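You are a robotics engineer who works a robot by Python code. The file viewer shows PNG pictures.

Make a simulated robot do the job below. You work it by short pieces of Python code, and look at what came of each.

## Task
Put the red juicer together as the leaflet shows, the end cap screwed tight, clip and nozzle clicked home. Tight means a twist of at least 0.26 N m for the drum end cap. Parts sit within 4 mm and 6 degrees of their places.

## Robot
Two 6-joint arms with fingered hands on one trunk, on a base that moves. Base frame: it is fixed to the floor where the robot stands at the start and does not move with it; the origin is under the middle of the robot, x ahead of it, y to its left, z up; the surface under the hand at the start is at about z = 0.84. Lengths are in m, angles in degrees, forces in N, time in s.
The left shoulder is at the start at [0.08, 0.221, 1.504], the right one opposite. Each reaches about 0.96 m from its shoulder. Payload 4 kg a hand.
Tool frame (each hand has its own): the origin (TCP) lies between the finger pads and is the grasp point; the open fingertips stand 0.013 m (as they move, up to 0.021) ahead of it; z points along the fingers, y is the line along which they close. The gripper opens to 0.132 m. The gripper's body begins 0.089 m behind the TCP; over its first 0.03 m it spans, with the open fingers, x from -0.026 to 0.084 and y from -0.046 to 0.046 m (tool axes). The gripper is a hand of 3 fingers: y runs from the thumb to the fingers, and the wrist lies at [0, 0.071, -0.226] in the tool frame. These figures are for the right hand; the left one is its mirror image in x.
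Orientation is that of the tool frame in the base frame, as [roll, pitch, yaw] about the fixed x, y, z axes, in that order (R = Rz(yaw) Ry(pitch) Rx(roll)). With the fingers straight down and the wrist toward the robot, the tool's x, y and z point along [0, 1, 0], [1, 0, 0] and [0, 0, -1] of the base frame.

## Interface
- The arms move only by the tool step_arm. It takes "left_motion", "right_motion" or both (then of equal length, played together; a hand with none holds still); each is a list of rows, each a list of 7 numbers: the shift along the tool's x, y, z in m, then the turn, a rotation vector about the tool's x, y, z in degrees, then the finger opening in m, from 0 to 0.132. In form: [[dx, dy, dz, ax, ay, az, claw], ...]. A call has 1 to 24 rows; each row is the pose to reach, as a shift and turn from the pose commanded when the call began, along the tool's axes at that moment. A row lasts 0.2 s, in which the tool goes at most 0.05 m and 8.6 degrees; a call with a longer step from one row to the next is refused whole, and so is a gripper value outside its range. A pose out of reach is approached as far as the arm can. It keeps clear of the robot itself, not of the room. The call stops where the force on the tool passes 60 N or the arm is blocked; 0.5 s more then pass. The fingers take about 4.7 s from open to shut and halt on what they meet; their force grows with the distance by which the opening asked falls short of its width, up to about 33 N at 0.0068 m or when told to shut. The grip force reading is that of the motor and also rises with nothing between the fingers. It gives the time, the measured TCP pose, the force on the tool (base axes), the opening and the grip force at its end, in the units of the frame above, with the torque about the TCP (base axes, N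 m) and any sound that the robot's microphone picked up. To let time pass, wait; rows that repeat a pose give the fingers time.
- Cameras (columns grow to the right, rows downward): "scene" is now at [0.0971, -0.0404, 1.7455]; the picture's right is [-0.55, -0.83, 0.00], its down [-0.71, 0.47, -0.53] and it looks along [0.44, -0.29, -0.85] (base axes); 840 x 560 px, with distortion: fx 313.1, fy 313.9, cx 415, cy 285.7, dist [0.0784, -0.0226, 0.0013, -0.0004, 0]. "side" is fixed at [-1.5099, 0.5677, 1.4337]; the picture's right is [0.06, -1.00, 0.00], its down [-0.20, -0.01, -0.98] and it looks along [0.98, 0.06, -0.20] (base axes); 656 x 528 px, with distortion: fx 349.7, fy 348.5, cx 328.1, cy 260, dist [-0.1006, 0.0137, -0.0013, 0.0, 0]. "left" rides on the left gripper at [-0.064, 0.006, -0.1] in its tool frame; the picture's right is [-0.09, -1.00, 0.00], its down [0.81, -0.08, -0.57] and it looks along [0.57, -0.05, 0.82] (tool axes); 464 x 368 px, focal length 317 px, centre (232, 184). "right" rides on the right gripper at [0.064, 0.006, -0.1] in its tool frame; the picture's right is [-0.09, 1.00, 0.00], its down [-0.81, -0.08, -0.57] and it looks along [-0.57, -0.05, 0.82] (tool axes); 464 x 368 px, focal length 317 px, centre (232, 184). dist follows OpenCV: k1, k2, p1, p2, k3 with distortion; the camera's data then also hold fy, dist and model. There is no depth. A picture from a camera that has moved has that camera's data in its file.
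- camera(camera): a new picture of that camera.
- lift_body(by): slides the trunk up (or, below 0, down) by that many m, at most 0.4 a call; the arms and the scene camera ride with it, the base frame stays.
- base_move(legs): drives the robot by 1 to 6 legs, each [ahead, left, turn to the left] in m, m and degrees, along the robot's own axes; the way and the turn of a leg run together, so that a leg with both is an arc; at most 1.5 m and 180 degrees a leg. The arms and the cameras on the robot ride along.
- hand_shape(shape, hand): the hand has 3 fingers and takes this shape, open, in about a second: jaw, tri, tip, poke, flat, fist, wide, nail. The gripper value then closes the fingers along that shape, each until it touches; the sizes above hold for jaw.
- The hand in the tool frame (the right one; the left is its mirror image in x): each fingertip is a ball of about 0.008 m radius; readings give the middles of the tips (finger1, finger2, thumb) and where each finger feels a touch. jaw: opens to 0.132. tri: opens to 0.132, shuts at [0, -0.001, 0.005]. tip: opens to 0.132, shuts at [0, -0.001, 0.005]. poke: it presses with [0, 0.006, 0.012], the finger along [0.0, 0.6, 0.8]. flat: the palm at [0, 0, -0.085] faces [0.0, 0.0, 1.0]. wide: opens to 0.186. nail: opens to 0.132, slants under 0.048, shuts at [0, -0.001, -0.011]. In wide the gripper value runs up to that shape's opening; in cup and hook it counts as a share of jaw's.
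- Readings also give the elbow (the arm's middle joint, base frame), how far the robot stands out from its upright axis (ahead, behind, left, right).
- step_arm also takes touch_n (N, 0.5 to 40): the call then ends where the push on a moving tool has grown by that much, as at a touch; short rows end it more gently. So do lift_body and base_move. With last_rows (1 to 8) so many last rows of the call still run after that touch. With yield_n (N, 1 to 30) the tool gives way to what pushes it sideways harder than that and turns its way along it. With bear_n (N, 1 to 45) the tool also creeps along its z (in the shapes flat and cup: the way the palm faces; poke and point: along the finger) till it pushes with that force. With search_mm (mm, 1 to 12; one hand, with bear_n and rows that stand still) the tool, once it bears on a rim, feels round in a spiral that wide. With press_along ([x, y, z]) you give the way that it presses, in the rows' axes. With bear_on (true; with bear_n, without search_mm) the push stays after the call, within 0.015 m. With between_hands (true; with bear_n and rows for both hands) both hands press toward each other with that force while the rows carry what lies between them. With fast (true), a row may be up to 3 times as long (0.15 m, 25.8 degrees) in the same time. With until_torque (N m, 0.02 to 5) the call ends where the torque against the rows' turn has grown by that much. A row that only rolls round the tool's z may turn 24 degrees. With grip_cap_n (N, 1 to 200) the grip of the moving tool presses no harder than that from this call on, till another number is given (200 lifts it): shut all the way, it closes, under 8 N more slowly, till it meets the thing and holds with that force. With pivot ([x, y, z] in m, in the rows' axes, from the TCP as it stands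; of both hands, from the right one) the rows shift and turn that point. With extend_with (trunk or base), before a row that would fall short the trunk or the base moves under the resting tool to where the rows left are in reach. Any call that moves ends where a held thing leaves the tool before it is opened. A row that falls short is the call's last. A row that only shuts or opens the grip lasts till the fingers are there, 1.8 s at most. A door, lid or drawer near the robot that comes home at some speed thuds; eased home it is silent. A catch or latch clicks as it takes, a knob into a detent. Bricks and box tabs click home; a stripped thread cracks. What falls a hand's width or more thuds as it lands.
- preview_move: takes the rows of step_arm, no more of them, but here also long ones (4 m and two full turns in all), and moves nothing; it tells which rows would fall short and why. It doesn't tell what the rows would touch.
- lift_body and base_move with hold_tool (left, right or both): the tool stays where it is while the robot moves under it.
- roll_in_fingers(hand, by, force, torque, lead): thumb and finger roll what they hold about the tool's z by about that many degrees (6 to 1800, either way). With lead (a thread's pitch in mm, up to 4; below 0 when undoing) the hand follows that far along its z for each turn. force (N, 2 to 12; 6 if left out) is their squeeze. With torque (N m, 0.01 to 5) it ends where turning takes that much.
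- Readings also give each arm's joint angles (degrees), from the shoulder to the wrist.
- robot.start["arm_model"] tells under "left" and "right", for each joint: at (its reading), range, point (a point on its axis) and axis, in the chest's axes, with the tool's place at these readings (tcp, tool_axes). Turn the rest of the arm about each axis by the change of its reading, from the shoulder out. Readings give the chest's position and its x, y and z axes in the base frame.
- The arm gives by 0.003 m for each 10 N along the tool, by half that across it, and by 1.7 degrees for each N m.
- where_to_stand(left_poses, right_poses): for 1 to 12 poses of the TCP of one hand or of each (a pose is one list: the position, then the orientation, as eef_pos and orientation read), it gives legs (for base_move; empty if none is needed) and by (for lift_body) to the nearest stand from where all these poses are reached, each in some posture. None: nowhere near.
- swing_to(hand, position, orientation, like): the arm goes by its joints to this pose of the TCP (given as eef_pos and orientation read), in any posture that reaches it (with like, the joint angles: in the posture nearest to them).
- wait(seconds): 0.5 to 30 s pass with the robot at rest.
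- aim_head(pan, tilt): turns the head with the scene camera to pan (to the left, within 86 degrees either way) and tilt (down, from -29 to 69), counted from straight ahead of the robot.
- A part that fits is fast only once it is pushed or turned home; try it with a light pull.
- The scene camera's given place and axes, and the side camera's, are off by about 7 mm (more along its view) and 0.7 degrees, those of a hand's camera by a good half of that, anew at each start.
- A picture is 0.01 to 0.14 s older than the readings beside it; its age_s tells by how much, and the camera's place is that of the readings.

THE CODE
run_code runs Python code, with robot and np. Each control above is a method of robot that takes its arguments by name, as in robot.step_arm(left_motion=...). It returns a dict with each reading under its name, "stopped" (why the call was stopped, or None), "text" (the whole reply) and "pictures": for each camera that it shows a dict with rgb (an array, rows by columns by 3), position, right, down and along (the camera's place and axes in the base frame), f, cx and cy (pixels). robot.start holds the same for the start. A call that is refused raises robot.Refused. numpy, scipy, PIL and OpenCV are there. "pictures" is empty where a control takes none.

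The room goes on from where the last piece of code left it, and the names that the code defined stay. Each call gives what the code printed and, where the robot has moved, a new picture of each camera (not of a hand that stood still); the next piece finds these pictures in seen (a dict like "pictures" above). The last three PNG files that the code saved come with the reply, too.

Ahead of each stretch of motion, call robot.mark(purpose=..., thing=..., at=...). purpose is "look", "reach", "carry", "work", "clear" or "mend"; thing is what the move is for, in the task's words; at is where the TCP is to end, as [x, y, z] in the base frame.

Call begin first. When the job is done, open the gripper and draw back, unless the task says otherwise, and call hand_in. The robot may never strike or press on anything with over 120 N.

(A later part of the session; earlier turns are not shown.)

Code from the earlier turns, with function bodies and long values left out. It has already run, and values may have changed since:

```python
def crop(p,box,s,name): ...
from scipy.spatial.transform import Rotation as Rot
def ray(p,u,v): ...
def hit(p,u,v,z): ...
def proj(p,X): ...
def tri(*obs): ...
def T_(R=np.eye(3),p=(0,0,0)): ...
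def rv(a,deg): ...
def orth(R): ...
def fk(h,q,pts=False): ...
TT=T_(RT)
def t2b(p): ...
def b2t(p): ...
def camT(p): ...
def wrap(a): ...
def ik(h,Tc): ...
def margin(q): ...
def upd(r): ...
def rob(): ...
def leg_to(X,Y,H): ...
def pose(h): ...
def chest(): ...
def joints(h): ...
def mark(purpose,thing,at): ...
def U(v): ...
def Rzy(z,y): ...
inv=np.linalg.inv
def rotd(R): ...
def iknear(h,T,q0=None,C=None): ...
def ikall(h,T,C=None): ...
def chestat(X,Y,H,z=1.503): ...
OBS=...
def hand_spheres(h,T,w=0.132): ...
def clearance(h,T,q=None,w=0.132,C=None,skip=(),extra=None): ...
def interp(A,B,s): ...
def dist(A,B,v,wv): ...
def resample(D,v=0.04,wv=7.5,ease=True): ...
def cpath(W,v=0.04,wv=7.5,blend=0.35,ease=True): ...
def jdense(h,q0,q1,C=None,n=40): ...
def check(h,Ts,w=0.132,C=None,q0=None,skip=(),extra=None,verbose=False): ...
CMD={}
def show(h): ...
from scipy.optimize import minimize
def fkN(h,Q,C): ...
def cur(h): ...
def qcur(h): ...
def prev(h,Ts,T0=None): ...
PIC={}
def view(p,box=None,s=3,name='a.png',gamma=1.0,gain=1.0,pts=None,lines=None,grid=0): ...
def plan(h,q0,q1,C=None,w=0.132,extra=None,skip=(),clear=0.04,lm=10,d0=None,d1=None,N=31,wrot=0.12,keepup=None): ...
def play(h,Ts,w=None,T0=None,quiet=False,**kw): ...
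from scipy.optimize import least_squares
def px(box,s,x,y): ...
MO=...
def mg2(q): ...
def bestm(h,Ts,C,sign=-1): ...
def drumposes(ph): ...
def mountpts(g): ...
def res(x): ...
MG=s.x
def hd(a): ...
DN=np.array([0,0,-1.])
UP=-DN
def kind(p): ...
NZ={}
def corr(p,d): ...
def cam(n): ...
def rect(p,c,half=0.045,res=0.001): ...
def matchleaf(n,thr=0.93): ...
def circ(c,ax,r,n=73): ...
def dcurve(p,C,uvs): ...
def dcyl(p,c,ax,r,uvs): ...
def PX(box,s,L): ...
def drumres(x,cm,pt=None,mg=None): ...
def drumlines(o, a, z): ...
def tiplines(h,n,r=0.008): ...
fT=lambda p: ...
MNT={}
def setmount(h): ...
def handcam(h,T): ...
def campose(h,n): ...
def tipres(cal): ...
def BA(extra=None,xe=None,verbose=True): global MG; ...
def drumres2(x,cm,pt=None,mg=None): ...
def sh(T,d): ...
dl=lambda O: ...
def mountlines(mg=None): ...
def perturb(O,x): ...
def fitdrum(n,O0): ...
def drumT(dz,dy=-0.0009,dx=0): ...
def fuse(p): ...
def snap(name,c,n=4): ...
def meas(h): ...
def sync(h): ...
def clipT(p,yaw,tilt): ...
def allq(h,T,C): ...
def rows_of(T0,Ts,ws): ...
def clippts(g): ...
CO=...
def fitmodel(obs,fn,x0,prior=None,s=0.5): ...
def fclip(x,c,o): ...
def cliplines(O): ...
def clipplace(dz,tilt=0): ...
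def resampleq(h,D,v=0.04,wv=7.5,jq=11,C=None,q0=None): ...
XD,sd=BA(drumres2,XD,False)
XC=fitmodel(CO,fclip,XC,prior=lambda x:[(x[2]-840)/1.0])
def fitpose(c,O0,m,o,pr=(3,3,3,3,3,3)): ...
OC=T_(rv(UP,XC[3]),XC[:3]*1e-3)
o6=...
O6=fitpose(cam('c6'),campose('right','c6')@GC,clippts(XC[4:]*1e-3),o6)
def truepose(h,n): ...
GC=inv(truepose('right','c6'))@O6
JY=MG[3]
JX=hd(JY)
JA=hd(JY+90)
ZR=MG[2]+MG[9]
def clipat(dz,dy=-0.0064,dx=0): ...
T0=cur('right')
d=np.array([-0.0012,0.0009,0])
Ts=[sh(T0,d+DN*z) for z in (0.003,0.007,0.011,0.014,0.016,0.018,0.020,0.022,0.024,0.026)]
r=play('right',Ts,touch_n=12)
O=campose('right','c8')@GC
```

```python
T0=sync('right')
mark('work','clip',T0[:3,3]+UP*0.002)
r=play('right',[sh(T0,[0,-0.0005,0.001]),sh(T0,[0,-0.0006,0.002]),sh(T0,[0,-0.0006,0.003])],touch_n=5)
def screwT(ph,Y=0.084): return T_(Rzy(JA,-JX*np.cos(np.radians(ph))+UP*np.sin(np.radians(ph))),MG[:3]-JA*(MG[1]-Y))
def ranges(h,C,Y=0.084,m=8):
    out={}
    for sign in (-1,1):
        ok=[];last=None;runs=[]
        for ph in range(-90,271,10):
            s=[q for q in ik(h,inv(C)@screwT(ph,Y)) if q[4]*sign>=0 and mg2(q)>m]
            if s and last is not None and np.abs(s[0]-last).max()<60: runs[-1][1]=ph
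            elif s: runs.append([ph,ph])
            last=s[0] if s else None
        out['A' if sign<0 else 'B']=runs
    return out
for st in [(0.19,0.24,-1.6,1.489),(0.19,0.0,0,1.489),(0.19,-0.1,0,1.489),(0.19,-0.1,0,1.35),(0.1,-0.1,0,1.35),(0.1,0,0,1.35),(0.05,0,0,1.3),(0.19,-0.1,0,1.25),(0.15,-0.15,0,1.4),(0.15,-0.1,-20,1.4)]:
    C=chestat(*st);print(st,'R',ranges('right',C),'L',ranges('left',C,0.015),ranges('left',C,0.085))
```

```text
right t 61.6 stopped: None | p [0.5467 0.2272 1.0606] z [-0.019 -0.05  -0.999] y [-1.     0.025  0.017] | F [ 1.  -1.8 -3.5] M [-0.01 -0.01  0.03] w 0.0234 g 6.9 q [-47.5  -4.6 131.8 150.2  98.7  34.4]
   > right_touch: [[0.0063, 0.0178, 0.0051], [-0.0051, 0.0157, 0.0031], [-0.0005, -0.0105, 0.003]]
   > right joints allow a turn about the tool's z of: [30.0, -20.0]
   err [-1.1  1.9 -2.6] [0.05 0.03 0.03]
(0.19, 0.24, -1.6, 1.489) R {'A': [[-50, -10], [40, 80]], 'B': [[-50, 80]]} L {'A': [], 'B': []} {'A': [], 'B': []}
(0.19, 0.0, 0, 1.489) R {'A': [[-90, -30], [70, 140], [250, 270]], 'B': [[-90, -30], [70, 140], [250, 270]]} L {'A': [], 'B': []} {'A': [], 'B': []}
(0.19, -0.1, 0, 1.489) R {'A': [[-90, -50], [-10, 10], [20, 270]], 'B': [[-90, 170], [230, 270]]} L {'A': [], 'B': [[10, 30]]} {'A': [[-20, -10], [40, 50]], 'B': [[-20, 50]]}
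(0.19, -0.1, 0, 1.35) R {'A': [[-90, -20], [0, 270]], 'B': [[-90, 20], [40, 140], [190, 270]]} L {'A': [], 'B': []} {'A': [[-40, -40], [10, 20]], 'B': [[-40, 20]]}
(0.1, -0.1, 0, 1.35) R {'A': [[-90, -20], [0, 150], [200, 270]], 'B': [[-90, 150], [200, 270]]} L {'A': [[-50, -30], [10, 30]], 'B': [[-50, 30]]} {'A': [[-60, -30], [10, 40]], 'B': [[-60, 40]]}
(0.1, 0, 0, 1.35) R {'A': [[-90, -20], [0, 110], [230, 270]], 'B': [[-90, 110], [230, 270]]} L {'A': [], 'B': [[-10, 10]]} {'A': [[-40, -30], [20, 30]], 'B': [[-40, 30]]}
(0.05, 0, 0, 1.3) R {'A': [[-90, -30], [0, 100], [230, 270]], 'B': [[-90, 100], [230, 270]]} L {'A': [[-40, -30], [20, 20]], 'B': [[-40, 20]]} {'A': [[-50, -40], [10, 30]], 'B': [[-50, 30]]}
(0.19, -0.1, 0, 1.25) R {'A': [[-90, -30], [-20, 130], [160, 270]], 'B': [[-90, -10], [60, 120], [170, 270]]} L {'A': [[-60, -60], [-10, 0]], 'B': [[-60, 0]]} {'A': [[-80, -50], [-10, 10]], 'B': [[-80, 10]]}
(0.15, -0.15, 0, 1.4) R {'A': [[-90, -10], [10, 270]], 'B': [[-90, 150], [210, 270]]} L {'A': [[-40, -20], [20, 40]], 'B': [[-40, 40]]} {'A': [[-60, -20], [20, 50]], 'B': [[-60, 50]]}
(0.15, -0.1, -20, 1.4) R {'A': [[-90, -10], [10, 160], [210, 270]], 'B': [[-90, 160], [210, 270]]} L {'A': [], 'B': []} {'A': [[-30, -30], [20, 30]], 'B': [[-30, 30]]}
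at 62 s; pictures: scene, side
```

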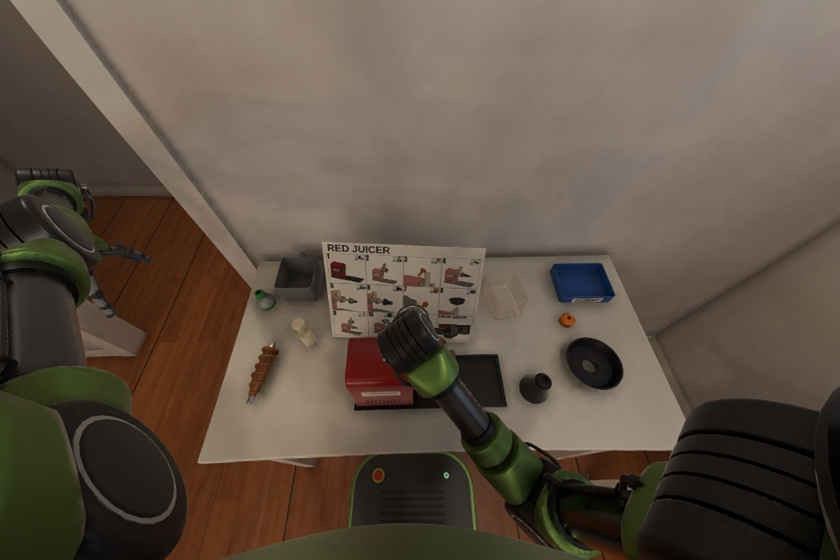

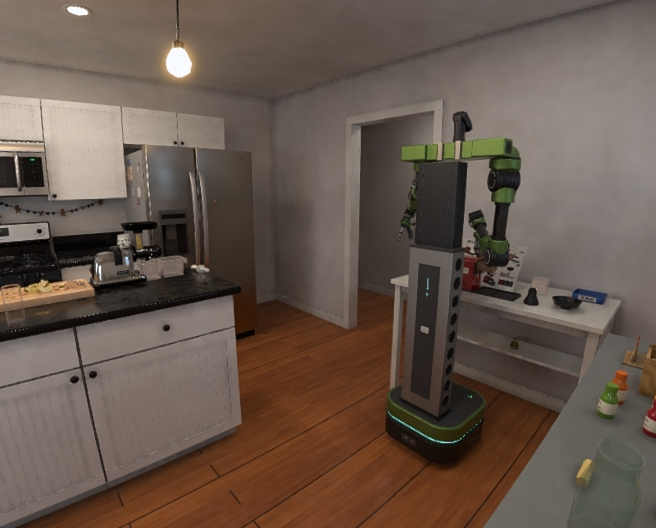

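```python
C2=chestat(0.1,-0.1,0,1.37)
for yaw in (90,120,150,170): print(yaw,allq('right',T_(Rzy(DN,hd(yaw)),[0.515,-0.092,0.905]),C2),allq('right',T_(Rzy(DN,hd(yaw)),[0.515,-0.092,0.98]),C2))
for ph in (-60,-30,0,60,120,150): print(ph,allq('right',screwT(ph),C2),allq('right',screwT(ph,0.0),C2))
qp=np.array([25,0,110,120,75,30.]);T=chest()@fk('right',qp);print(T)
```

```text
90 [] []
120 [] []
150 [[-44, 4, 115, -39, -102, -121], [-44, 4, 115, 141, 102, 59]] [[-44, 10, 122, -42, -112, -129], [-44, 10, 122, 138, 112, 51]]
170 [[-42, 1, 119, -31, -91, -136], [-42, 1, 119, 149, 91, 44]] [[-42, 7, 126, -31, -103, -143], [-42, 7, 126, 149, 103, 37]]
-60 [[-28, 0, 86, 139, -53, 89], [-28, 0, 86, -41, 53, -91]] [[-16, -5, 91, 132, -62, 100], [-16, -5, 91, -48, 62, -80]]
-30 [[-30, -4, 95, 129, -30, 121], [-30, -4, 95, -51, 30, -59]] [[-17, -9, 100, 119, -41, 134], [-17, -9, 100, -61, 41, -46]]
0 [[-31, -6, 102, 72, -20, -161], [-31, -6, 102, -108, 20, 19]] [[-18, -11, 107, 80, -33, -169], [-18, -11, 107, -100, 33, 11]]
60 [[-28, 0, 106, 36, -63, -80], [-28, 0, 106, -144, 63, 100]] [[-16, -5, 111, 44, -71, -90], [-16, -5, 111, -136, 71, 90]]
120 [[-24, 10, 95, 57, -97, -41], [-24, 10, 95, -123, 97, 139]] [[-13, 6, 100, 58, -107, -45], [-13, 6, 100, -122, 107, 135]]
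150 [[-23, 13, 86, 73, -106, -20], [-23, 13, 86, -107, 106, 160]] []
[[-0.8594 -0.3872 -0.334   0.5514]
 [-0.1806  0.8409 -0.5102 -0.319 ]
 [ 0.4784 -0.3782 -0.7925  1.0434]
 [ 0.      0.      0.      1.    ]]
at 62 s; pictures: none, as the robot has not moved
```

```python
OBS['clip']=([.487,.219,1.0],[.599,.234,1.04]);OBS['tab']=([.527,.219,1.04],[.559,.234,1.068])
T0=cur('right');Tm=meas('right');T1=sh(Tm,[0,0.005,0.035])
qp=np.array([42,14,122,149,98,40.]);print((chest()@fk('right',qp))[:3,3])
D=plan('right',iknear('right',T1),qp,w=0.06,clear=0.045,lm=7,d0=[0,0.1,1])
Ts=resampleq('right',[Tm]+D,0.045,8);check('right',Ts[1:],w=0.06,verbose=True);prev('right',Ts)
```

```text
[ 0.5703 -0.3444  1.1392]
0 [0.5544 0.2331 1.1007] [-51.   1. 132. 143. 105.  29.] (0.0093, 'chute', 0)
1 [0.5602 0.2383 1.1129] [-55.   4. 128. 133. 106.  26.] (0.0138, 'chute', 0)
2 [0.5633 0.2427 1.1306] [-59.   7. 125. 124. 107.  23.] (0.0216, 'chute', 0)
3 [0.5666 0.2408 1.1529] [-62.  10. 123. 114. 108.  20.] (0.0342, 'chute', 0)
4 [0.5784 0.2178 1.1745] [-60.  11. 122. 107. 108.  17.] (0.0404, 'chute', 1)
5 [0.5951 0.1776 1.1819] [-55.  10. 123. 105. 107.  16.] (0.0397, 'chute', 1)
6 [0.6075 0.1352 1.1809] [-48.   9. 124. 105. 106.  16.] (0.0413, 'chute', 1)
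7 [0.6144 0.0918 1.1755] [-42.   8. 125. 106. 106.  16.] (0.0579, 'chute', 4)
8 [0.6165 0.0509 1.1678] [-35.   7. 125. 106. 107.  18.] (0.0752, 'chute', 4)
9 [0.6169 0.0142 1.1603] [-28.   7. 124. 106. 108.  20.] (0.074, 'chute', 21)
10 [ 0.6176 -0.0278  1.1536] [-21.   7. 123. 107. 108.  22.] (0.0782, 'chute', 21)
11 [ 0.6165 -0.0718  1.1486] [-13.   7. 124. 110. 107.  24.] (0.0929, 'chute', 21)
12 [ 0.6124 -0.1158  1.1451] [ -4.   7. 125. 115. 106.  26.] (0.1144, 'chute', 21)
13 [ 0.6063 -0.1596  1.1429] [  5.   8. 125. 120. 105.  27.] (0.1397, 'chute', 20)
14 [ 0.6006 -0.2014  1.1418] [ 13.  10. 125. 125. 105.  29.] (0.1573, 'chute', 20)
15 [ 0.5958 -0.2426  1.1406] [ 21.  12. 123. 131. 104.  32.] (0.1696, 'cap', 19)
16 [ 0.5888 -0.2854  1.1389] [ 30.  13. 122. 137. 102.  36.] (0.1703, 'cap', 19)
17 [ 0.5774 -0.3258  1.1384] [ 38.  14. 122. 145.  99.  39.] (0.1747, 'cap', 19)
18 [ 0.5703 -0.3444  1.1392] [ 42.  14. 122. 149.  98.  40.] (0.1776, 'cap', 19)
rows 19 margin (7.2, 3) clear (0.0093, 'chute', 0, 0) max joint step 9.7 end [ 42.  14. 122. 149.  98.  40.]
every row is in reach
at 62 s; pictures: scene, side
```

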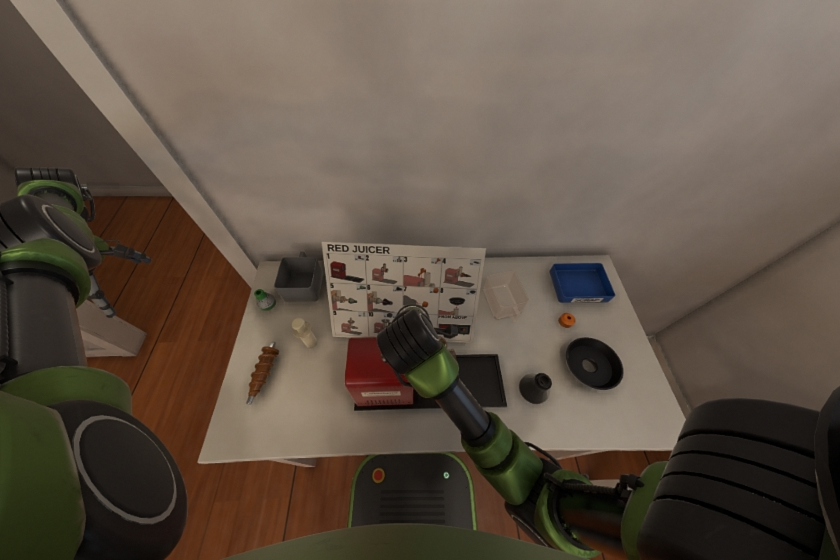

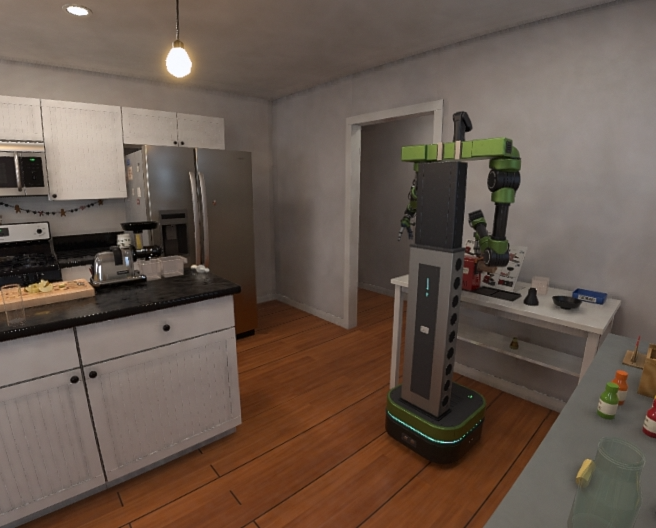

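```python
TsR=Ts
view(cam('c6'),(175,260,300,320),12,'a.png',gamma=0.6)
view(cam('d1'),(55,0,210,50),10,'b.png',gamma=0.6)
snap('s_d','scene',4)
view(cam('s_d'),(235,280,325,415),7,'c.png',gamma=0.7)
```

```text
at 62 s; pictures: a.png, b.png, c.png
```

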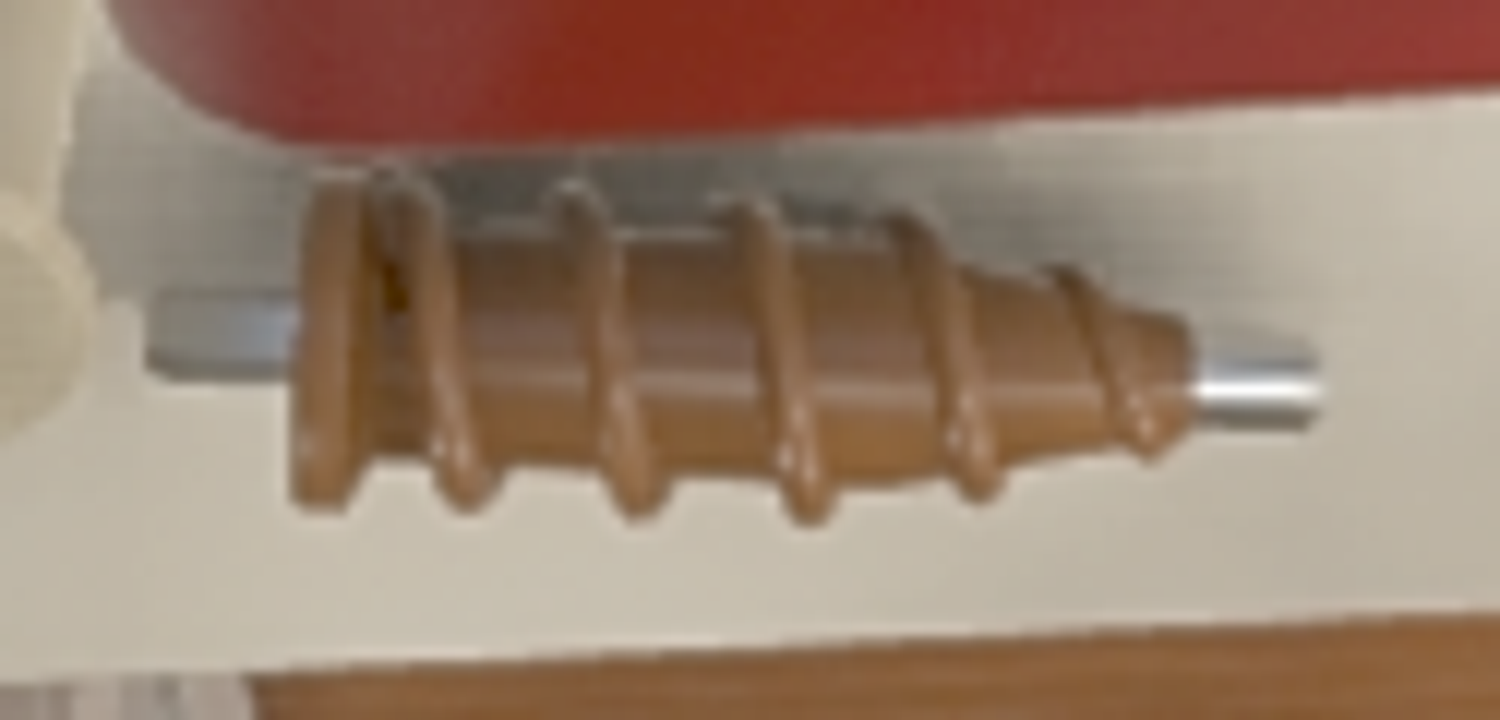

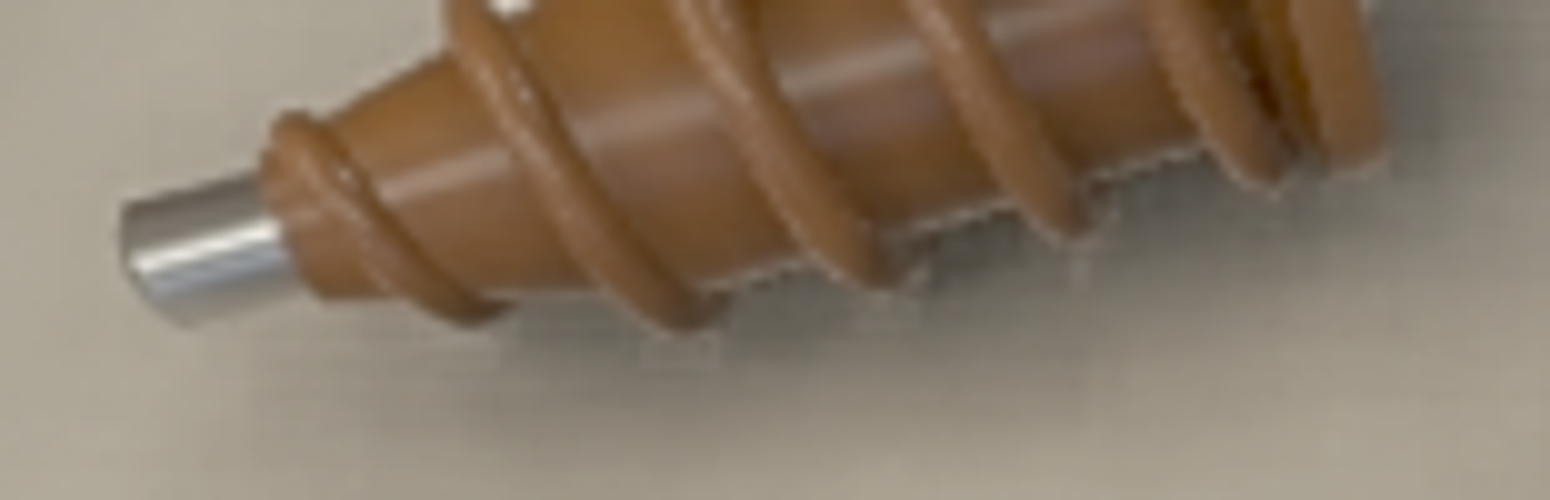

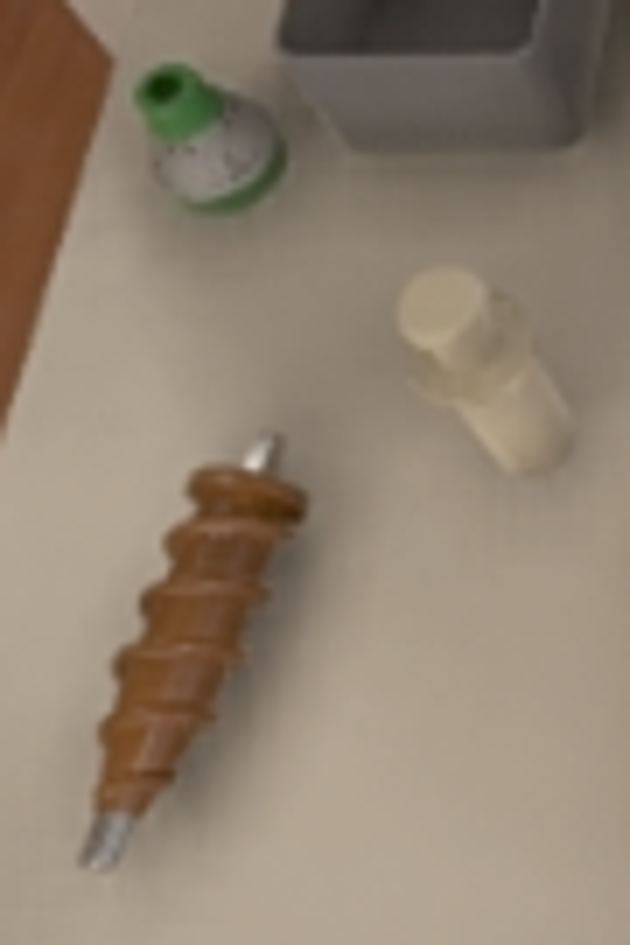

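```python
a6=lambda x,y:(cam('c6'),*px((175,260),12,x,y));a1=lambda x,y:(cam('d1'),*px((55,0),10,x,y));asd=lambda x,y:(cam('s_d'),*px((235,280),7,x,y))
pin=tri(a6(1312,385),a1(158,262),asd(98,862));hx=tri(a6(152,330),asd(268,440));print(pin,hx)
for v in [(152,330),(298,340),(355,343),(860,365),(1190,378),(1312,385)]: print(hit(*a6(*v),0.864))
AP=pin[0];AD=U((hx[0]-pin[0])*[1,1,0]);AY=np.degrees(np.arctan2(AD[1],AD[0]));print(AY)
def augT(p,yaw,tilt):
    a=hd(yaw);rt=hd(yaw-90);c,s=np.cos(np.radians(tilt)),np.sin(np.radians(tilt));return T_(Rzy(DN*c+rt*s,rt*c+UP*s),p)
C=chest()
for tilt in (0,10,20,30,60):
    print(tilt,allq('left',augT(AP+AD*0.03,AY,tilt),C),allq('left',augT(AP+AD*0.03+UP*.1,AY,tilt),C),'|',allq('left',augT([0.544,-0.015,0.995],90.4,tilt),C),allq('left',augT([0.544,0.11,0.995],90.4,tilt),C))
print(joints('left'),pose('left')[:3,3],augT(AP,AY,0)[:3,0])
for yaw in (90,135,180,225,270): print('screen',yaw,allq('left',T_(Rzy(DN,hd(yaw)),[0.806,0.699,0.90]),C))
print(allq('left',screwT(10,0.015),C2),allq('left',screwT(10,0.085),C2))
```

```text
(array([0.4971, 0.6561, 0.8627]), [0.0016772278583285117, 0.0010760667828497638, 0.0007201938392249147]) (array([0.6617, 0.6334, 0.8594]), [1.8392766170511942e-05, 1.8392766170199028e-05])
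[0.6601 0.6273 0.864 ]
[0.6396 0.6313 0.864 ]
[0.6316 0.6326 0.864 ]
[0.5601 0.6436 0.864 ]
[0.5131 0.6506 0.864 ]
[0.4956 0.6536 0.864 ]
-7.852197288555522
0 [[28, -17, 108, -35, -70, -118], [28, -17, 108, 145, 70, 62]] [[28, -16, 124, -33, -84, -128], [28, -16, 124, 147, 84, 52]] | [] []
10 [[34, -14, 107, -23, -74, -128], [34, -14, 107, 157, 74, 52]] [[34, -12, 122, -22, -89, -135], [34, -12, 122, 158, 89, 45]] | [] []
20 [[40, -9, 103, -14, -79, -135]] [[40, -8, 119, -14, -96, -139]] | [[-60, 27, 79, 19, -115, 69], [-60, 27, 79, -161, 115, -111]] []
30 [[44, -5, 98, -6, -85, -141]] [[44, -3, 113, -7, -102, -143]] | [[-64, 24, 83, 10, -111, 69]] []
60 [[53, 11, 70, 10, -98, -150]] [] | [[-76, 17, 83, -20, -96, 75], [-76, 17, 83, 160, 96, -105]] [[-72, -1, 107, -19, -99, 69], [-72, -1, 107, 161, 99, -111]]
[ 41.7  72.6   3.7 153.5 106.6 137.6] [0.7395 0.9111 1.0677] [ 0.9906 -0.1366  0.    ]
screen 90 [[32, 44, 32, 34, -97, 58], [32, 44, 32, -146, 97, -122]]
screen 135 [[32, 29, 58, 40, -79, 99], [32, 29, 58, -140, 79, -81]]
screen 180 [[29, 21, 70, 21, -56, 147], [29, 21, 70, -159, 56, -33]]
screen 225 [[23, 21, 71, -18, -55, -151], [23, 21, 71, 162, 55, 29]]
screen 270 [[19, 29, 59, -39, -77, -102], [19, 29, 59, 141, 77, 78]]
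[[-48, 10, 86, -84, -99, 167], [-48, 10, 86, 96, 99, -13]] [[-41, 2, 96, -84, -93, 165], [-41, 2, 96, 96, 93, -15]]
at 62 s; pictures: none, as the robot has not moved
```

```python
for st in [(0.192,0.244,-1.6,1.58),(0.26,0.244,-1.6,1.58),(0.192,0.33,-1.6,1.58),(0.26,0.33,-1.6,1.56)]:
    C=chestat(*st);print(st)
    for tilt in (0,10,20,30):
        f=lambda T:[q for q in allq('left',T,C) if q[4]<0]
        print(tilt,allq('left',augT(AP+AD*0.03,AY,tilt),C),'|',f(augT([0.544,-0.015,0.995],90.4,tilt)),f(augT([0.544,0.11,0.995],90.4,tilt)))
    print('screen',allq('left',T_(Rzy(DN,hd(180)),[0.806,0.699,0.90]),C))
```

```text
(0.192, 0.244, -1.6, 1.58)
0 [[28, -14, 90, -39, -57, -108], [28, -14, 90, 141, 57, 72]] | [[-53, 36, 48, 33, -106, 58]] []
10 [[34, -11, 89, -26, -60, -121], [34, -11, 89, 154, 60, 59]] | [[-56, 30, 58, 26, -104, 61]] []
20 [[40, -7, 85, -15, -64, -131]] | [[-60, 26, 65, 18, -100, 64]] [[-52, 8, 91, 17, -110, 59]]
30 [[45, -2, 79, -7, -69, -139]] | [[-64, 23, 69, 9, -96, 67]] [[-57, 5, 94, 9, -104, 61]]
screen [[29, 26, 47, 28, -39, 136], [29, 26, 47, -152, 39, -44]]
(0.26, 0.244, -1.6, 1.58)
0 [[36, -23, 96, -38, -51, -114], [36, -23, 96, 142, 51, 66]] | [[-59, 27, 61, 36, -107, 66]] []
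10 [[43, -19, 95, -24, -55, -130], [43, -19, 95, 156, 55, 50]] | [[-63, 24, 68, 28, -104, 69]] [[-55, 6, 93, 28, -114, 65]]
20 [[49, -14, 92, -13, -62, -141]] | [[-67, 21, 73, 19, -101, 71]] [[-60, 3, 97, 19, -109, 67]]
30 [[53, -9, 86, -6, -69, -148]] | [[-71, 19, 76, 10, -97, 74]] [[-66, 0, 99, 10, -103, 70]]
screen [[33, 14, 65, 27, -47, 136], [33, 14, 65, -153, 47, -44]]
(0.192, 0.33, -1.6, 1.58)
0 [[9, -18, 93, -42, -69, -92], [9, -18, 93, 138, 69, 88]] | [] [[-51, 28, 59, 33, -111, 59]]
10 [[18, -16, 93, -30, -67, -105], [18, -16, 93, 150, 67, 75]] | [] [[-54, 24, 68, 26, -108, 61]]
20 [[26, -14, 91, -18, -68, -117], [26, -14, 91, 162, 68, 63]] | [[-64, 46, 31, 18, -85, 63]] [[-58, 20, 75, 18, -104, 63]]
30 [[33, -10, 87, -8, -71, -126]] | [[-67, 41, 40, 10, -84, 68]] [[-62, 17, 78, 9, -99, 65]]
screen [[20, 19, 58, 18, -40, 152], [20, 19, 58, -162, 40, -28]]
(0.26, 0.33, -1.6, 1.56)
0 [[12, -29, 104, -42, -67, -94], [12, -29, 104, 138, 67, 86]] | [[-63, 46, 31, 36, -96, 63]] [[-57, 21, 74, 37, -114, 69]]
10 [[24, -27, 104, -29, -64, -110], [24, -27, 104, 151, 64, 70]] | [[-66, 40, 44, 28, -96, 68]] [[-61, 18, 81, 29, -111, 70]]
20 [[33, -23, 102, -17, -67, -125], [33, -23, 102, 163, 67, 55]] | [[-70, 36, 51, 19, -94, 72]] [[-65, 15, 85, 19, -107, 72]]
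30 [[41, -19, 98, -7, -72, -135]] | [[-74, 34, 54, 10, -91, 76]] [[-70, 13, 87, 10, -103, 74]]
screen [[23, 7, 78, 18, -48, 151], [23, 7, 78, -162, 48, -29]]
at 62 s; pictures: none, as the robot has not moved
```

```python
OBS['frame']=([0.93,0.72,0],[1.1,0.86,3])
TILT=22
Tga=augT(AP+AD*0.03,AY,TILT);Tpa=sh(Tga,-Tga[:3,2]*0.075)
C3=sh(chest(),[0,0,0.09])
qa=[q for q in ikall('left',Tpa,C3) if q[4]<0][0];print(qa)
q0=joints('left').copy();q0[1]-=4;q0[2]+=9
D=plan('left',joints('left'),qa,C=C3,clear=0.05,lm=12)
Q=[];TsL=resample(D,0.045,8.3);print(len(TsL));check('left',TsL,C=C3,verbose=True)
```

```text
[  43.947    -5.0274   95.7165  -11.7716  -76.5908 -138.9795]
52
0 [0.735  0.9123 1.1541] [ 41.  65.  19. 150. 112. 130.] (0.079, 'frame', 18)
1 [0.7335 0.9131 1.146 ] [ 40.  65.  17. 145. 108. 124.] (0.0705, 'frame', 18)
2 [0.731  0.9137 1.1387] [ 39.  65.  15. 141. 104. 119.] (0.0631, 'frame', 18)
row 3 out of reach
at 62 s; pictures: none, as the robot has not moved
```

```python
def jcheck(h,q0,q1,C=None,w=0.132,extra=None,n=13):
    C=chest() if C is None else C;a=(C@fk(h,q0))[:3,3];b=(C@fk(h,q1))[:3,3]
    for s in np.linspace(0,1,n):
        q=q0+(q1-q0)*s;T=C@fk(h,q);p=T[:3,3];t=np.clip((p-a)@(b-a)/((b-a)@(b-a)),0,1)
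        print(round(s,2),p,round(np.linalg.norm(p-a-t*(b-a)),3),clearance(h,T,q,w,C,(),extra))
Tpa2=sh(Tga,-Tga[:3,2]*0.16);qa2=[q for q in ikall('left',Tpa2,C3) if q[4]<0][0];print(qa2)
jcheck('left',joints('left'),qa2,C3)
print(hit(cam('s_d'),252,265,0.84),hit(cam('s_d'),84,298,0),hit(cam('s_d'),143,343,0),hit(camT(seen['left']),135,192,0),hit(camT(seen['left']),167,193,0)) if 'left' in seen else None
```

```text
[  47.0753   -1.0311  104.6551  -10.6567  -88.6804 -144.5815]
0.0 [0.7353 0.9118 1.1586] 0.0 (0.0836, 'frame', 18)
0.08 [0.7412 0.9637 1.1349] 0.057 (0.0911, 'frame', 18)
0.17 [0.7324 1.0137 1.1292] 0.106 (0.1008, 'frame', 18)
0.25 [0.7189 1.0632 1.1463] 0.153 (0.1132, 'frame', 18)
0.33 [0.7159 1.1032 1.1894] 0.195 (0.1286, 'frame', 18)
0.42 [0.7359 1.1162 1.2495] 0.224 (0.1473, 'frame', 18)
0.5 [0.78   1.0879 1.3022] 0.232 (0.1425, 'frame', 16)
0.58 [0.8334 1.0189 1.3181] 0.216 (0.0962, 'frame', 14)
0.67 [0.8693 0.9278 1.2801] 0.182 (0.0794, 'frame', 1)
0.75 [0.8608 0.8409 1.1967] 0.149 (0.0539, 'frame', 2)
0.83 [0.7945 0.7771 1.0998] 0.14 (0.1141, 'frame', 0)
0.92 [0.6778 0.7383 1.0289] 0.09 (0.1163, 'pusher', 1)
1.0 [0.5365 0.7112 1.0105] 0.0 (0.1128, 'auger', 2)
[0.9543 0.7716 0.84  ] [1.3471 2.1814 0.    ] [1.0451 1.7268 0.    ] [1.1253 1.7377 0.    ] [0.9799 1.7339 0.    ]
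at 62 s; pictures: none, as the robot has not moved
```

```python
mark('clear','clip',TsR[-1][:3,3])
r=play('right',[Tm,sh(Tm,[0,0.001,0.015])]+TsR,w=[0.042,0.047]+list(np.linspace(0.05,0.06,len(TsR))),grip_cap_n=200)
if not r['bad']:
    snap('p1','right',4);snap('s_e','scene',4)
    mark('reach','auger',Tga[:3,3])
    r=upd(robot.lift_body(by=0.09));CMD.clear();print(chest()[:3,3],r['trunk travel left (down, up)'])
    view(PIC['s_e'],(370,320,480,410),10,'a.png',gamma=0.7)
    for qm in ([43,10,95,85,25,30.],[43,20,85,110,55,60.]): print(qm);jcheck('left',joints('left'),np.array(qm),n=7)
```

```text
right t 66.5 stopped: None | p [ 0.5675 -0.345   1.1358] z [ 0.116 -0.11  -0.987] y [ 0.111  0.989 -0.097] | F [ 0.2  0.5 -0.2] M [-0.02  0.04 -0.02] w 0.0583 g 0.1 q [ 42.5  13.3 122.8 149.4  98.4  39.6]
   > right joints allow a turn about the tool's z of: [30.0, -20.0]
   err [-2.8 -0.5 -3.4] [ 0.41  0.21 -0.2 ]
[0.1949 0.2434 1.5798] [-0.832, 0.008]
[43, 10, 95, 85, 25, 30.0]
0.0 [0.7335 0.9105 1.1583] 0.0 (0.0849, 'frame', 18)
0.17 [0.7455 0.9581 1.1213] 0.061 (0.0928, 'frame', 18)
0.33 [0.7395 0.9947 1.105 ] 0.1 (0.1095, 'frame', 18)
0.5 [0.7183 1.0207 1.1114] 0.118 (0.1373, 'frame', 18)
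0.67 [0.6871 1.0334 1.1436] 0.111 (0.1759, 'frame', 18)
0.83 [0.6527 1.0261 1.2025] 0.073 (0.2183, 'frame', 16)
1.0 [0.6216 0.9911 1.282 ] 0.0 (0.2015, 'motor', 19)
[43, 20, 85, 110, 55, 60.0]
0.0 [0.7335 0.9105 1.1583] 0.0 (0.0849, 'frame', 18)
0.17 [0.7456 0.9436 1.1287] 0.045 (0.0908, 'frame', 18)
0.33 [0.7453 0.9694 1.1107] 0.073 (0.1026, 'frame', 18)
0.5 [0.7327 0.9885 1.105 ] 0.083 (0.1221, 'frame', 18)
0.67 [0.7089 1.0008 1.113 ] 0.075 (0.1504, 'frame', 18)
0.83 [0.6757 1.0057 1.1363] 0.047 (0.186, 'frame', 18)
1.0 [0.6351 1.0011 1.1763] 0.0 (0.2239, 'motor', 19)
at 68 s; pictures: scene, right, left, side, a.png
```

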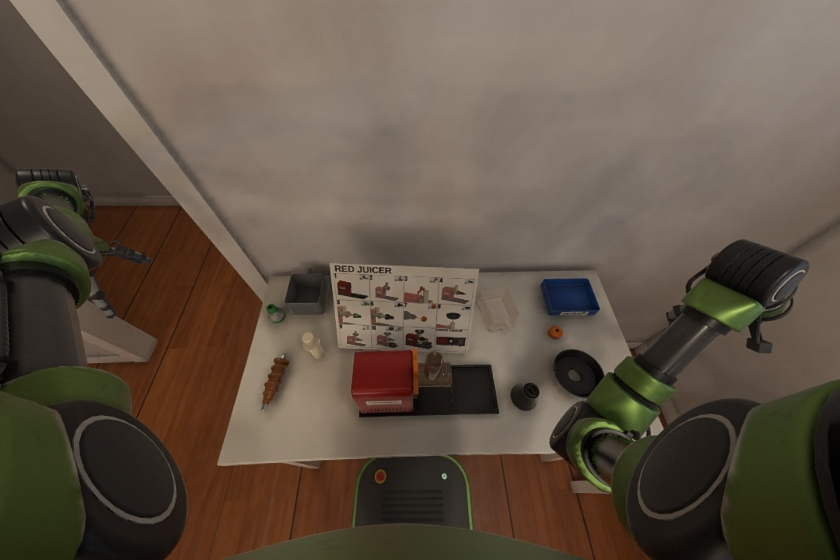

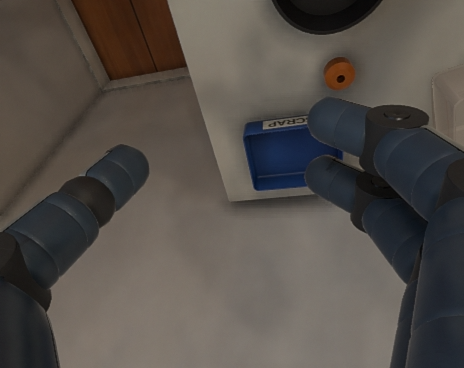

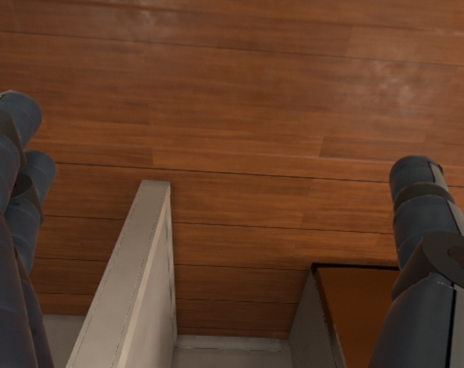

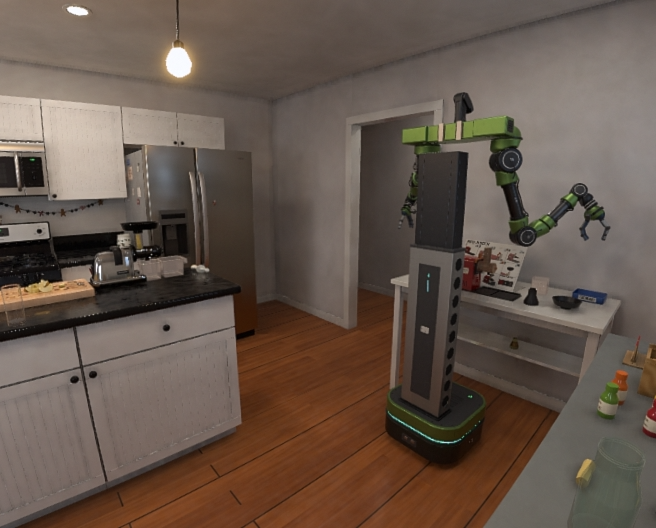

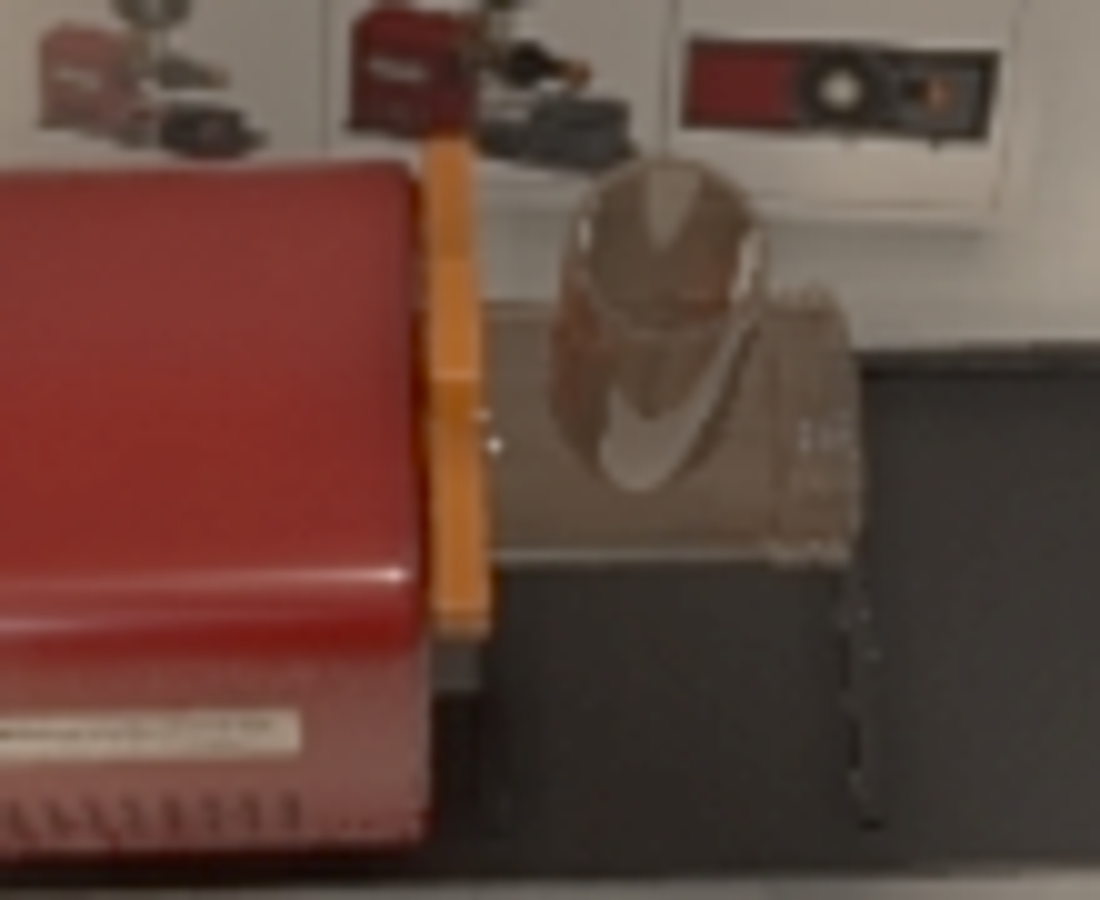

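```python
C=chest();q0=joints('left');qa=[q for q in ikall('left',Tpa) if q[4]<0][0]
def two(qm):
    s=np.linspace(0,1,12)[:,None];Q=np.vstack([q0+(qm-q0)*s,qm+(qa-qm)*s]);R,t,ps=fkN('left',Q,C)
    return np.linalg.norm(np.diff(t,axis=0),axis=1).sum()+1e-5*((qm-(q0+qa)/2)**2).sum()+0.01*max(0,qm[4]+15)**2+50*(np.maximum(0,1.05-t[:14,2])**2).sum()+0.001*max(0,-15-qm[1])**2
qm=minimize(two,(q0+qa)/2+[0,-20,30,0,-30,0],method='Powell').x;print(qm,two(qm))
jcheck('left',q0,qm,n=9);jcheck('left',qm,qa,n=9)
```

```text
[ 34.7224   1.4952  76.7635  36.5079 -14.9968  24.2923] 0.7760609784907253
0.0 [0.7335 0.9105 1.1583] 0.0 (0.0849, 'frame', 18)
0.12 [0.7384 0.9538 1.1098] 0.064 (0.0847, 'frame', 18)
0.25 [0.7395 0.9848 1.0786] 0.107 (0.094, 'frame', 18)
0.38 [0.7388 1.0023 1.0621] 0.131 (0.1132, 'frame', 18)
0.5 [0.7394 1.0048 1.058 ] 0.136 (0.1389, 'frame', 18)
0.62 [0.7438 0.9899 1.0623] 0.121 (0.1411, 'frame', 13)
0.75 [0.7518 0.9547 1.0679] 0.09 (0.1265, 'frame', 5)
0.88 [0.7587 0.8992 1.066 ] 0.048 (0.0934, 'frame', 2)
1.0 [0.7552 0.8284 1.0493] 0.0 (0.0905, 'screen', 5)
0.0 [0.7552 0.8284 1.0493] 0.0 (0.0905, 'screen', 5)
0.12 [0.7721 0.8074 1.0625] 0.03 (0.0798, 'screen', 5)
0.25 [0.7835 0.7775 1.0599] 0.059 (0.0655, 'screen', 5)
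0.38 [0.7827 0.7443 1.0418] 0.085 (0.0434, 'screen', 2)
0.5 [0.7648 0.7137 1.0122] 0.101 (0.0307, 'screen', 2)
0.62 [0.7278 0.6905 0.9785] 0.103 (0.0597, 'auger', 5)
0.75 [0.6731 0.6774 0.9492] 0.086 (0.0314, 'pusher', 1)
0.88 [0.6056 0.6743 0.932 ] 0.051 (0.0321, 'pusher', 0)
1.0 [0.5321 0.6795 0.9318] 0.0 (0.0474, 'auger', 2)
at 68 s; pictures: none, as the robot has not moved
```

```python
def swing(h,q):
    T=TT@chest()@fk(h,q);like=[float(v) for v in (q[0],q[1],0,*q[2:])]
    r=upd(robot.swing_to(hand=h,position=[float(v) for v in T[:3,3]],orientation=[float(v) for v in Rot.from_matrix(T[:3,:3]).as_euler('xyz',degrees=True)],like=like));CMD[h]=None;show(h);return r
mark('reach','auger',Tga[:3,3])
r=swing('left',np.array([35,3,81,36,-20,20.]))
sync('left');print(chest()[:3,3])
qa=[q for q in ikall('left',Tpa) if q[4]<0][0]
D=plan('left',qcur('left'),qa,clear=0.05,lm=12,w=0.11,d1=Tga[:3,2])
Ts=resampleq('left',D,0.045,8.3);check('left',Ts,verbose=True);prev('left',Ts)
for i,T in enumerate(Ts): print(i,proj(handcam('left',T),[hx[0],AP,[.806,.699,.9]]).round(0).tolist(),end=' ')
```

```text
left t 71.5 stopped: None | p [0.7833 0.8297 1.0955] z [0.582 0.813 0.019] y [-0.655  0.454  0.604] | F [ 0.9  1.  -0.6] M [ 0.01 -0.    0.  ] w 0.132 g 0.1 q [ 35.3   2.7  81.8  36.5 -20.6  19.8]
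[0.1946 0.2426 1.5786]
0 [0.779  0.8259 1.0919] [ 35.   2.  82.  36. -22.  16.] (0.0943, 'frame', 2)
1 [0.7688 0.8194 1.0854] [ 37.   0.  84.  36. -27.   9.] (0.1102, 'screen', 5)
2 [0.7583 0.812  1.0782] [ 39.  -1.  85.  35. -31.   2.] (0.0982, 'screen', 5)
3 [0.7476 0.8043 1.0704] [ 41.  -3.  87.  34. -35.  -6.] (0.0877, 'screen', 2)
4 [0.7368 0.7969 1.0626] [ 43.  -4.  88.  33. -39. -14.] (0.0788, 'screen', 2)
5 [0.726  0.7901 1.0551] [ 45.  -5.  89.  32. -43. -22.] (0.0763, 'screen', 2)
6 [0.7152 0.7836 1.0482] [ 47.  -6.  91.  31. -47. -29.] (0.0799, 'screen', 2)
7 [0.7043 0.7773 1.0417] [ 49.  -6.  92.  29. -50. -37.] (0.0882, 'screen', 2)
8 [0.6932 0.7708 1.0355] [ 51.  -7.  93.  27. -54. -44.] (0.0948, 'auger', 5)
9 [0.6817 0.7643 1.0292] [ 53.  -7.  94.  25. -58. -51.] (0.0899, 'auger', 2)
10 [0.6701 0.7577 1.0227] [ 54.  -7.  95.  23. -61. -58.] (0.0865, 'auger', 2)
11 [0.6584 0.7511 1.0159] [ 55.  -7.  96.  20. -64. -65.] (0.0835, 'auger', 2)
12 [0.6471 0.7445 1.0089] [ 56.  -7.  97.  18. -67. -72.] (0.0811, 'auger', 2)
13 [0.6361 0.7382 1.002 ] [ 57.  -7.  97.  16. -69. -79.] (0.0792, 'auger', 2)
14 [0.625  0.732  0.9954] [ 57.  -6.  97.  13. -71. -86.] (0.0778, 'auger', 2)
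15 [0.6133 0.7261 0.9895] [ 57.  -6.  98.  11. -72. -92.] (0.0768, 'auger', 2)
16 [0.6006 0.7203 0.9841] [ 56.  -6.  99.   8. -74. -98.] (0.0759, 'auger', 2)
17 [0.5873 0.7146 0.9793] [  56.   -6.   99.    5.  -75. -105.] (0.0749, 'auger', 2)
18 [0.5738 0.709  0.9746] [  55.   -6.  100.    2.  -77. -111.] (0.0733, 'auger', 2)
19 [0.561  0.7034 0.9696] [  54.   -6.  100.   -1.  -78. -116.] (0.071, 'auger', 2)
20 [0.5501 0.6979 0.9636] [  52.   -6.  100.   -3.  -79. -122.] (0.0675, 'auger', 2)
21 [0.5419 0.6924 0.956 ] [  50.   -6.   99.   -6.  -79. -127.] (0.0626, 'auger', 2)
22 [0.5365 0.687  0.9469] [  48.   -5.   98.   -8.  -78. -132.] (0.0566, 'auger', 2)
23 [0.5333 0.6818 0.9368] [  45.   -5.   96.  -11.  -77. -136.] (0.0503, 'auger', 2)
24 [0.5321 0.6795 0.9318] [  44.   -5.   95.  -12.  -76. -139.] (0.0474, 'auger', 2)
rows 25 margin (33.3, 24) clear (0.0474, 'auger', 2, 24) max joint step 7.8 end [  44.   -5.   95.  -12.  -76. -139.]
every row is in reach
0 [[1833.0, 3013.0], [1476.0, 15548.0], [818.0, 574.0]] 1 [[3126.0, 3842.0], [-4201.0, -20688.0], [885.0, 465.0]] 2 [[5535.0, 5046.0], [-1763.0, -5483.0], [908.0, 337.0]] 3 [[10314.0, 6730.0], [-1307.0, -2845.0], [888.0, 208.0]] 4 [[17964.0, 7725.0], [-1095.0, -1732.0], [833.0, 94.0]] 5 [[17693.0, 4107.0], [-976.0, -1117.0], [754.0, 5.0]] 6 [[9305.0, 498.0], [-914.0, -724.0], [665.0, -55.0]] 7 [[4565.0, -487.0], [-901.0, -445.0], [574.0, -86.0]] 8 [[2499.0, -615.0], [-939.0, -220.0], [489.0, -94.0]] 9 [[1525.0, -552.0], [-1042.0, -9.0], [414.0, -85.0]] 10 [[1014.0, -456.0], [-1253.0, 236.0], [353.0, -64.0]] 11 [[721.0, -364.0], [-1710.0, 612.0], [303.0, -36.0]] 12 [[541.0, -283.0], [-3092.0, 1558.0], [265.0, -4.0]] 13 [[423.0, -212.0], [-131608.0, 82322.0], [237.0, 29.0]] 14 [[344.0, -149.0], [2651.0, -1899.0], [216.0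, 63.0]] 15 [[289.0, -91.0], [1188.0, -908.0], [202.0, 97.0]] 16 [[250.0, -39.0], [726.0, -551.0], [194.0, 132.0]] 17 [[224.0, 10.0], [514.0, -357.0], [189.0, 166.0]] 18 [[208.0, 56.0], [400.0, -232.0], [189.0, 202.0]] 19 [[199.0, 98.0], [334.0, -144.0], [193.0, 238.0]] 20 [[195.0, 138.0], [294.0, -81.0], [201.0, 275.0]] 21 [[197.0, 174.0], [270.0, -34.0], [215.0, 314.0]] 22 [[202.0, 209.0], [253.0, 1.0], [234.0, 355.0]] 23 [[212.0, 241.0], [242.0, 28.0], [260.0, 399.0]] 24 [[218.0, 257.0], [237.0, 39.0], [276.0, 423.0]]
at 71 s; pictures: scene, left, side
```

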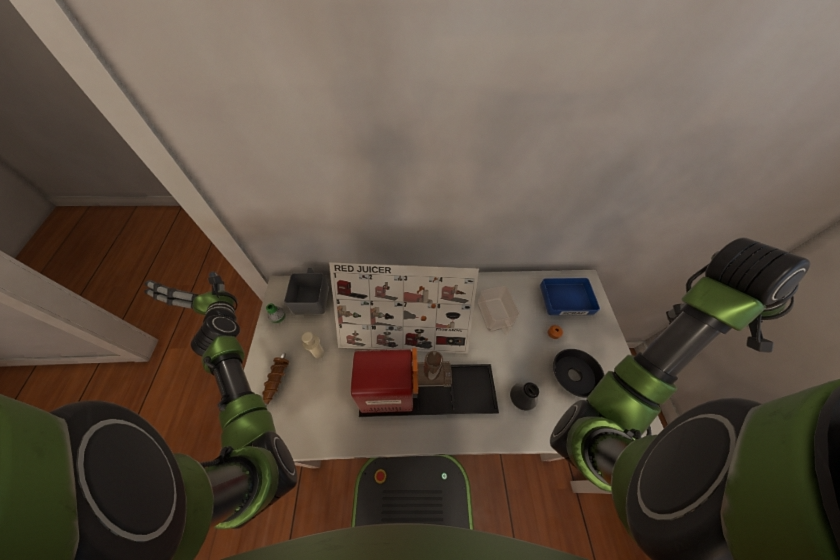

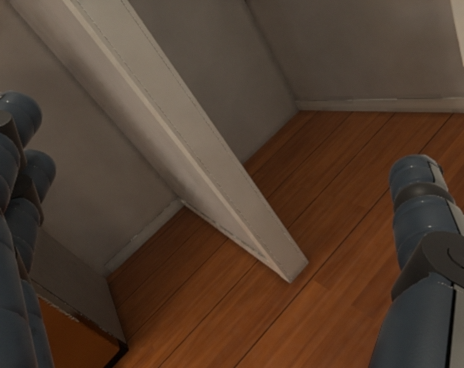

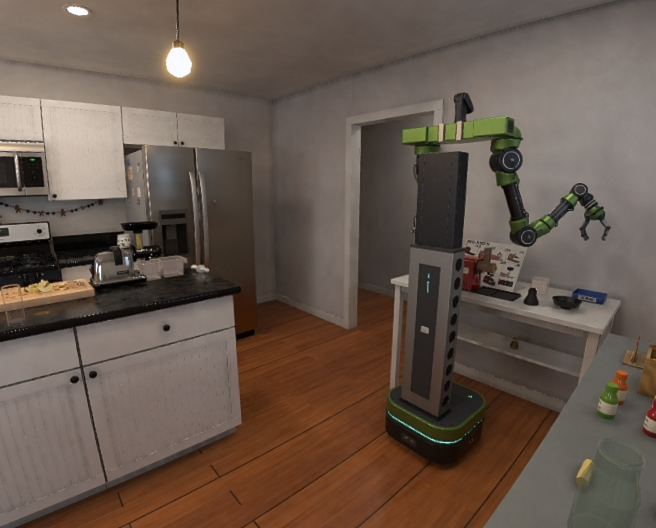

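```python
ws=np.linspace(0.129,0.055,len(Ts))
r=play('left',Ts[:19],w=ws[:19],quiet=True)
if not r['bad']:
    snap('a1','left',5);PIC['a1']['tips']=np.array(r['left_fingertips'])
    sync('left');r=play('left',Ts[19:],w=ws[19:])
    snap('a2','left',5);PIC['a2']['tips']=np.array(r['left_fingertips'])
    view(cam('a1'),None,3,'a.png',gamma=0.8);view(cam('a2'),None,3,'b.png',gamma=0.8,lines=tiplines('left','a2'))
```

```text
left t 77.8 stopped: None | p [0.5341 0.6793 0.9323] z [-0.046 -0.367 -0.929] y [-0.126 -0.921  0.37 ] | F [ 0.5  0.2 -0.8] M [0.   0.01 0.01] w 0.0563 g 0.1 q [  44.1   -5.    95.6  -11.6  -76.4 -138.9]
   > left joints allow a turn about the tool's z of: [20.0, -70.0]
   err [ 1.9 -0.2  0.5] [0.07 0.   0.17]
at 78 s; pictures: scene, left, side, a.png, b.png
```

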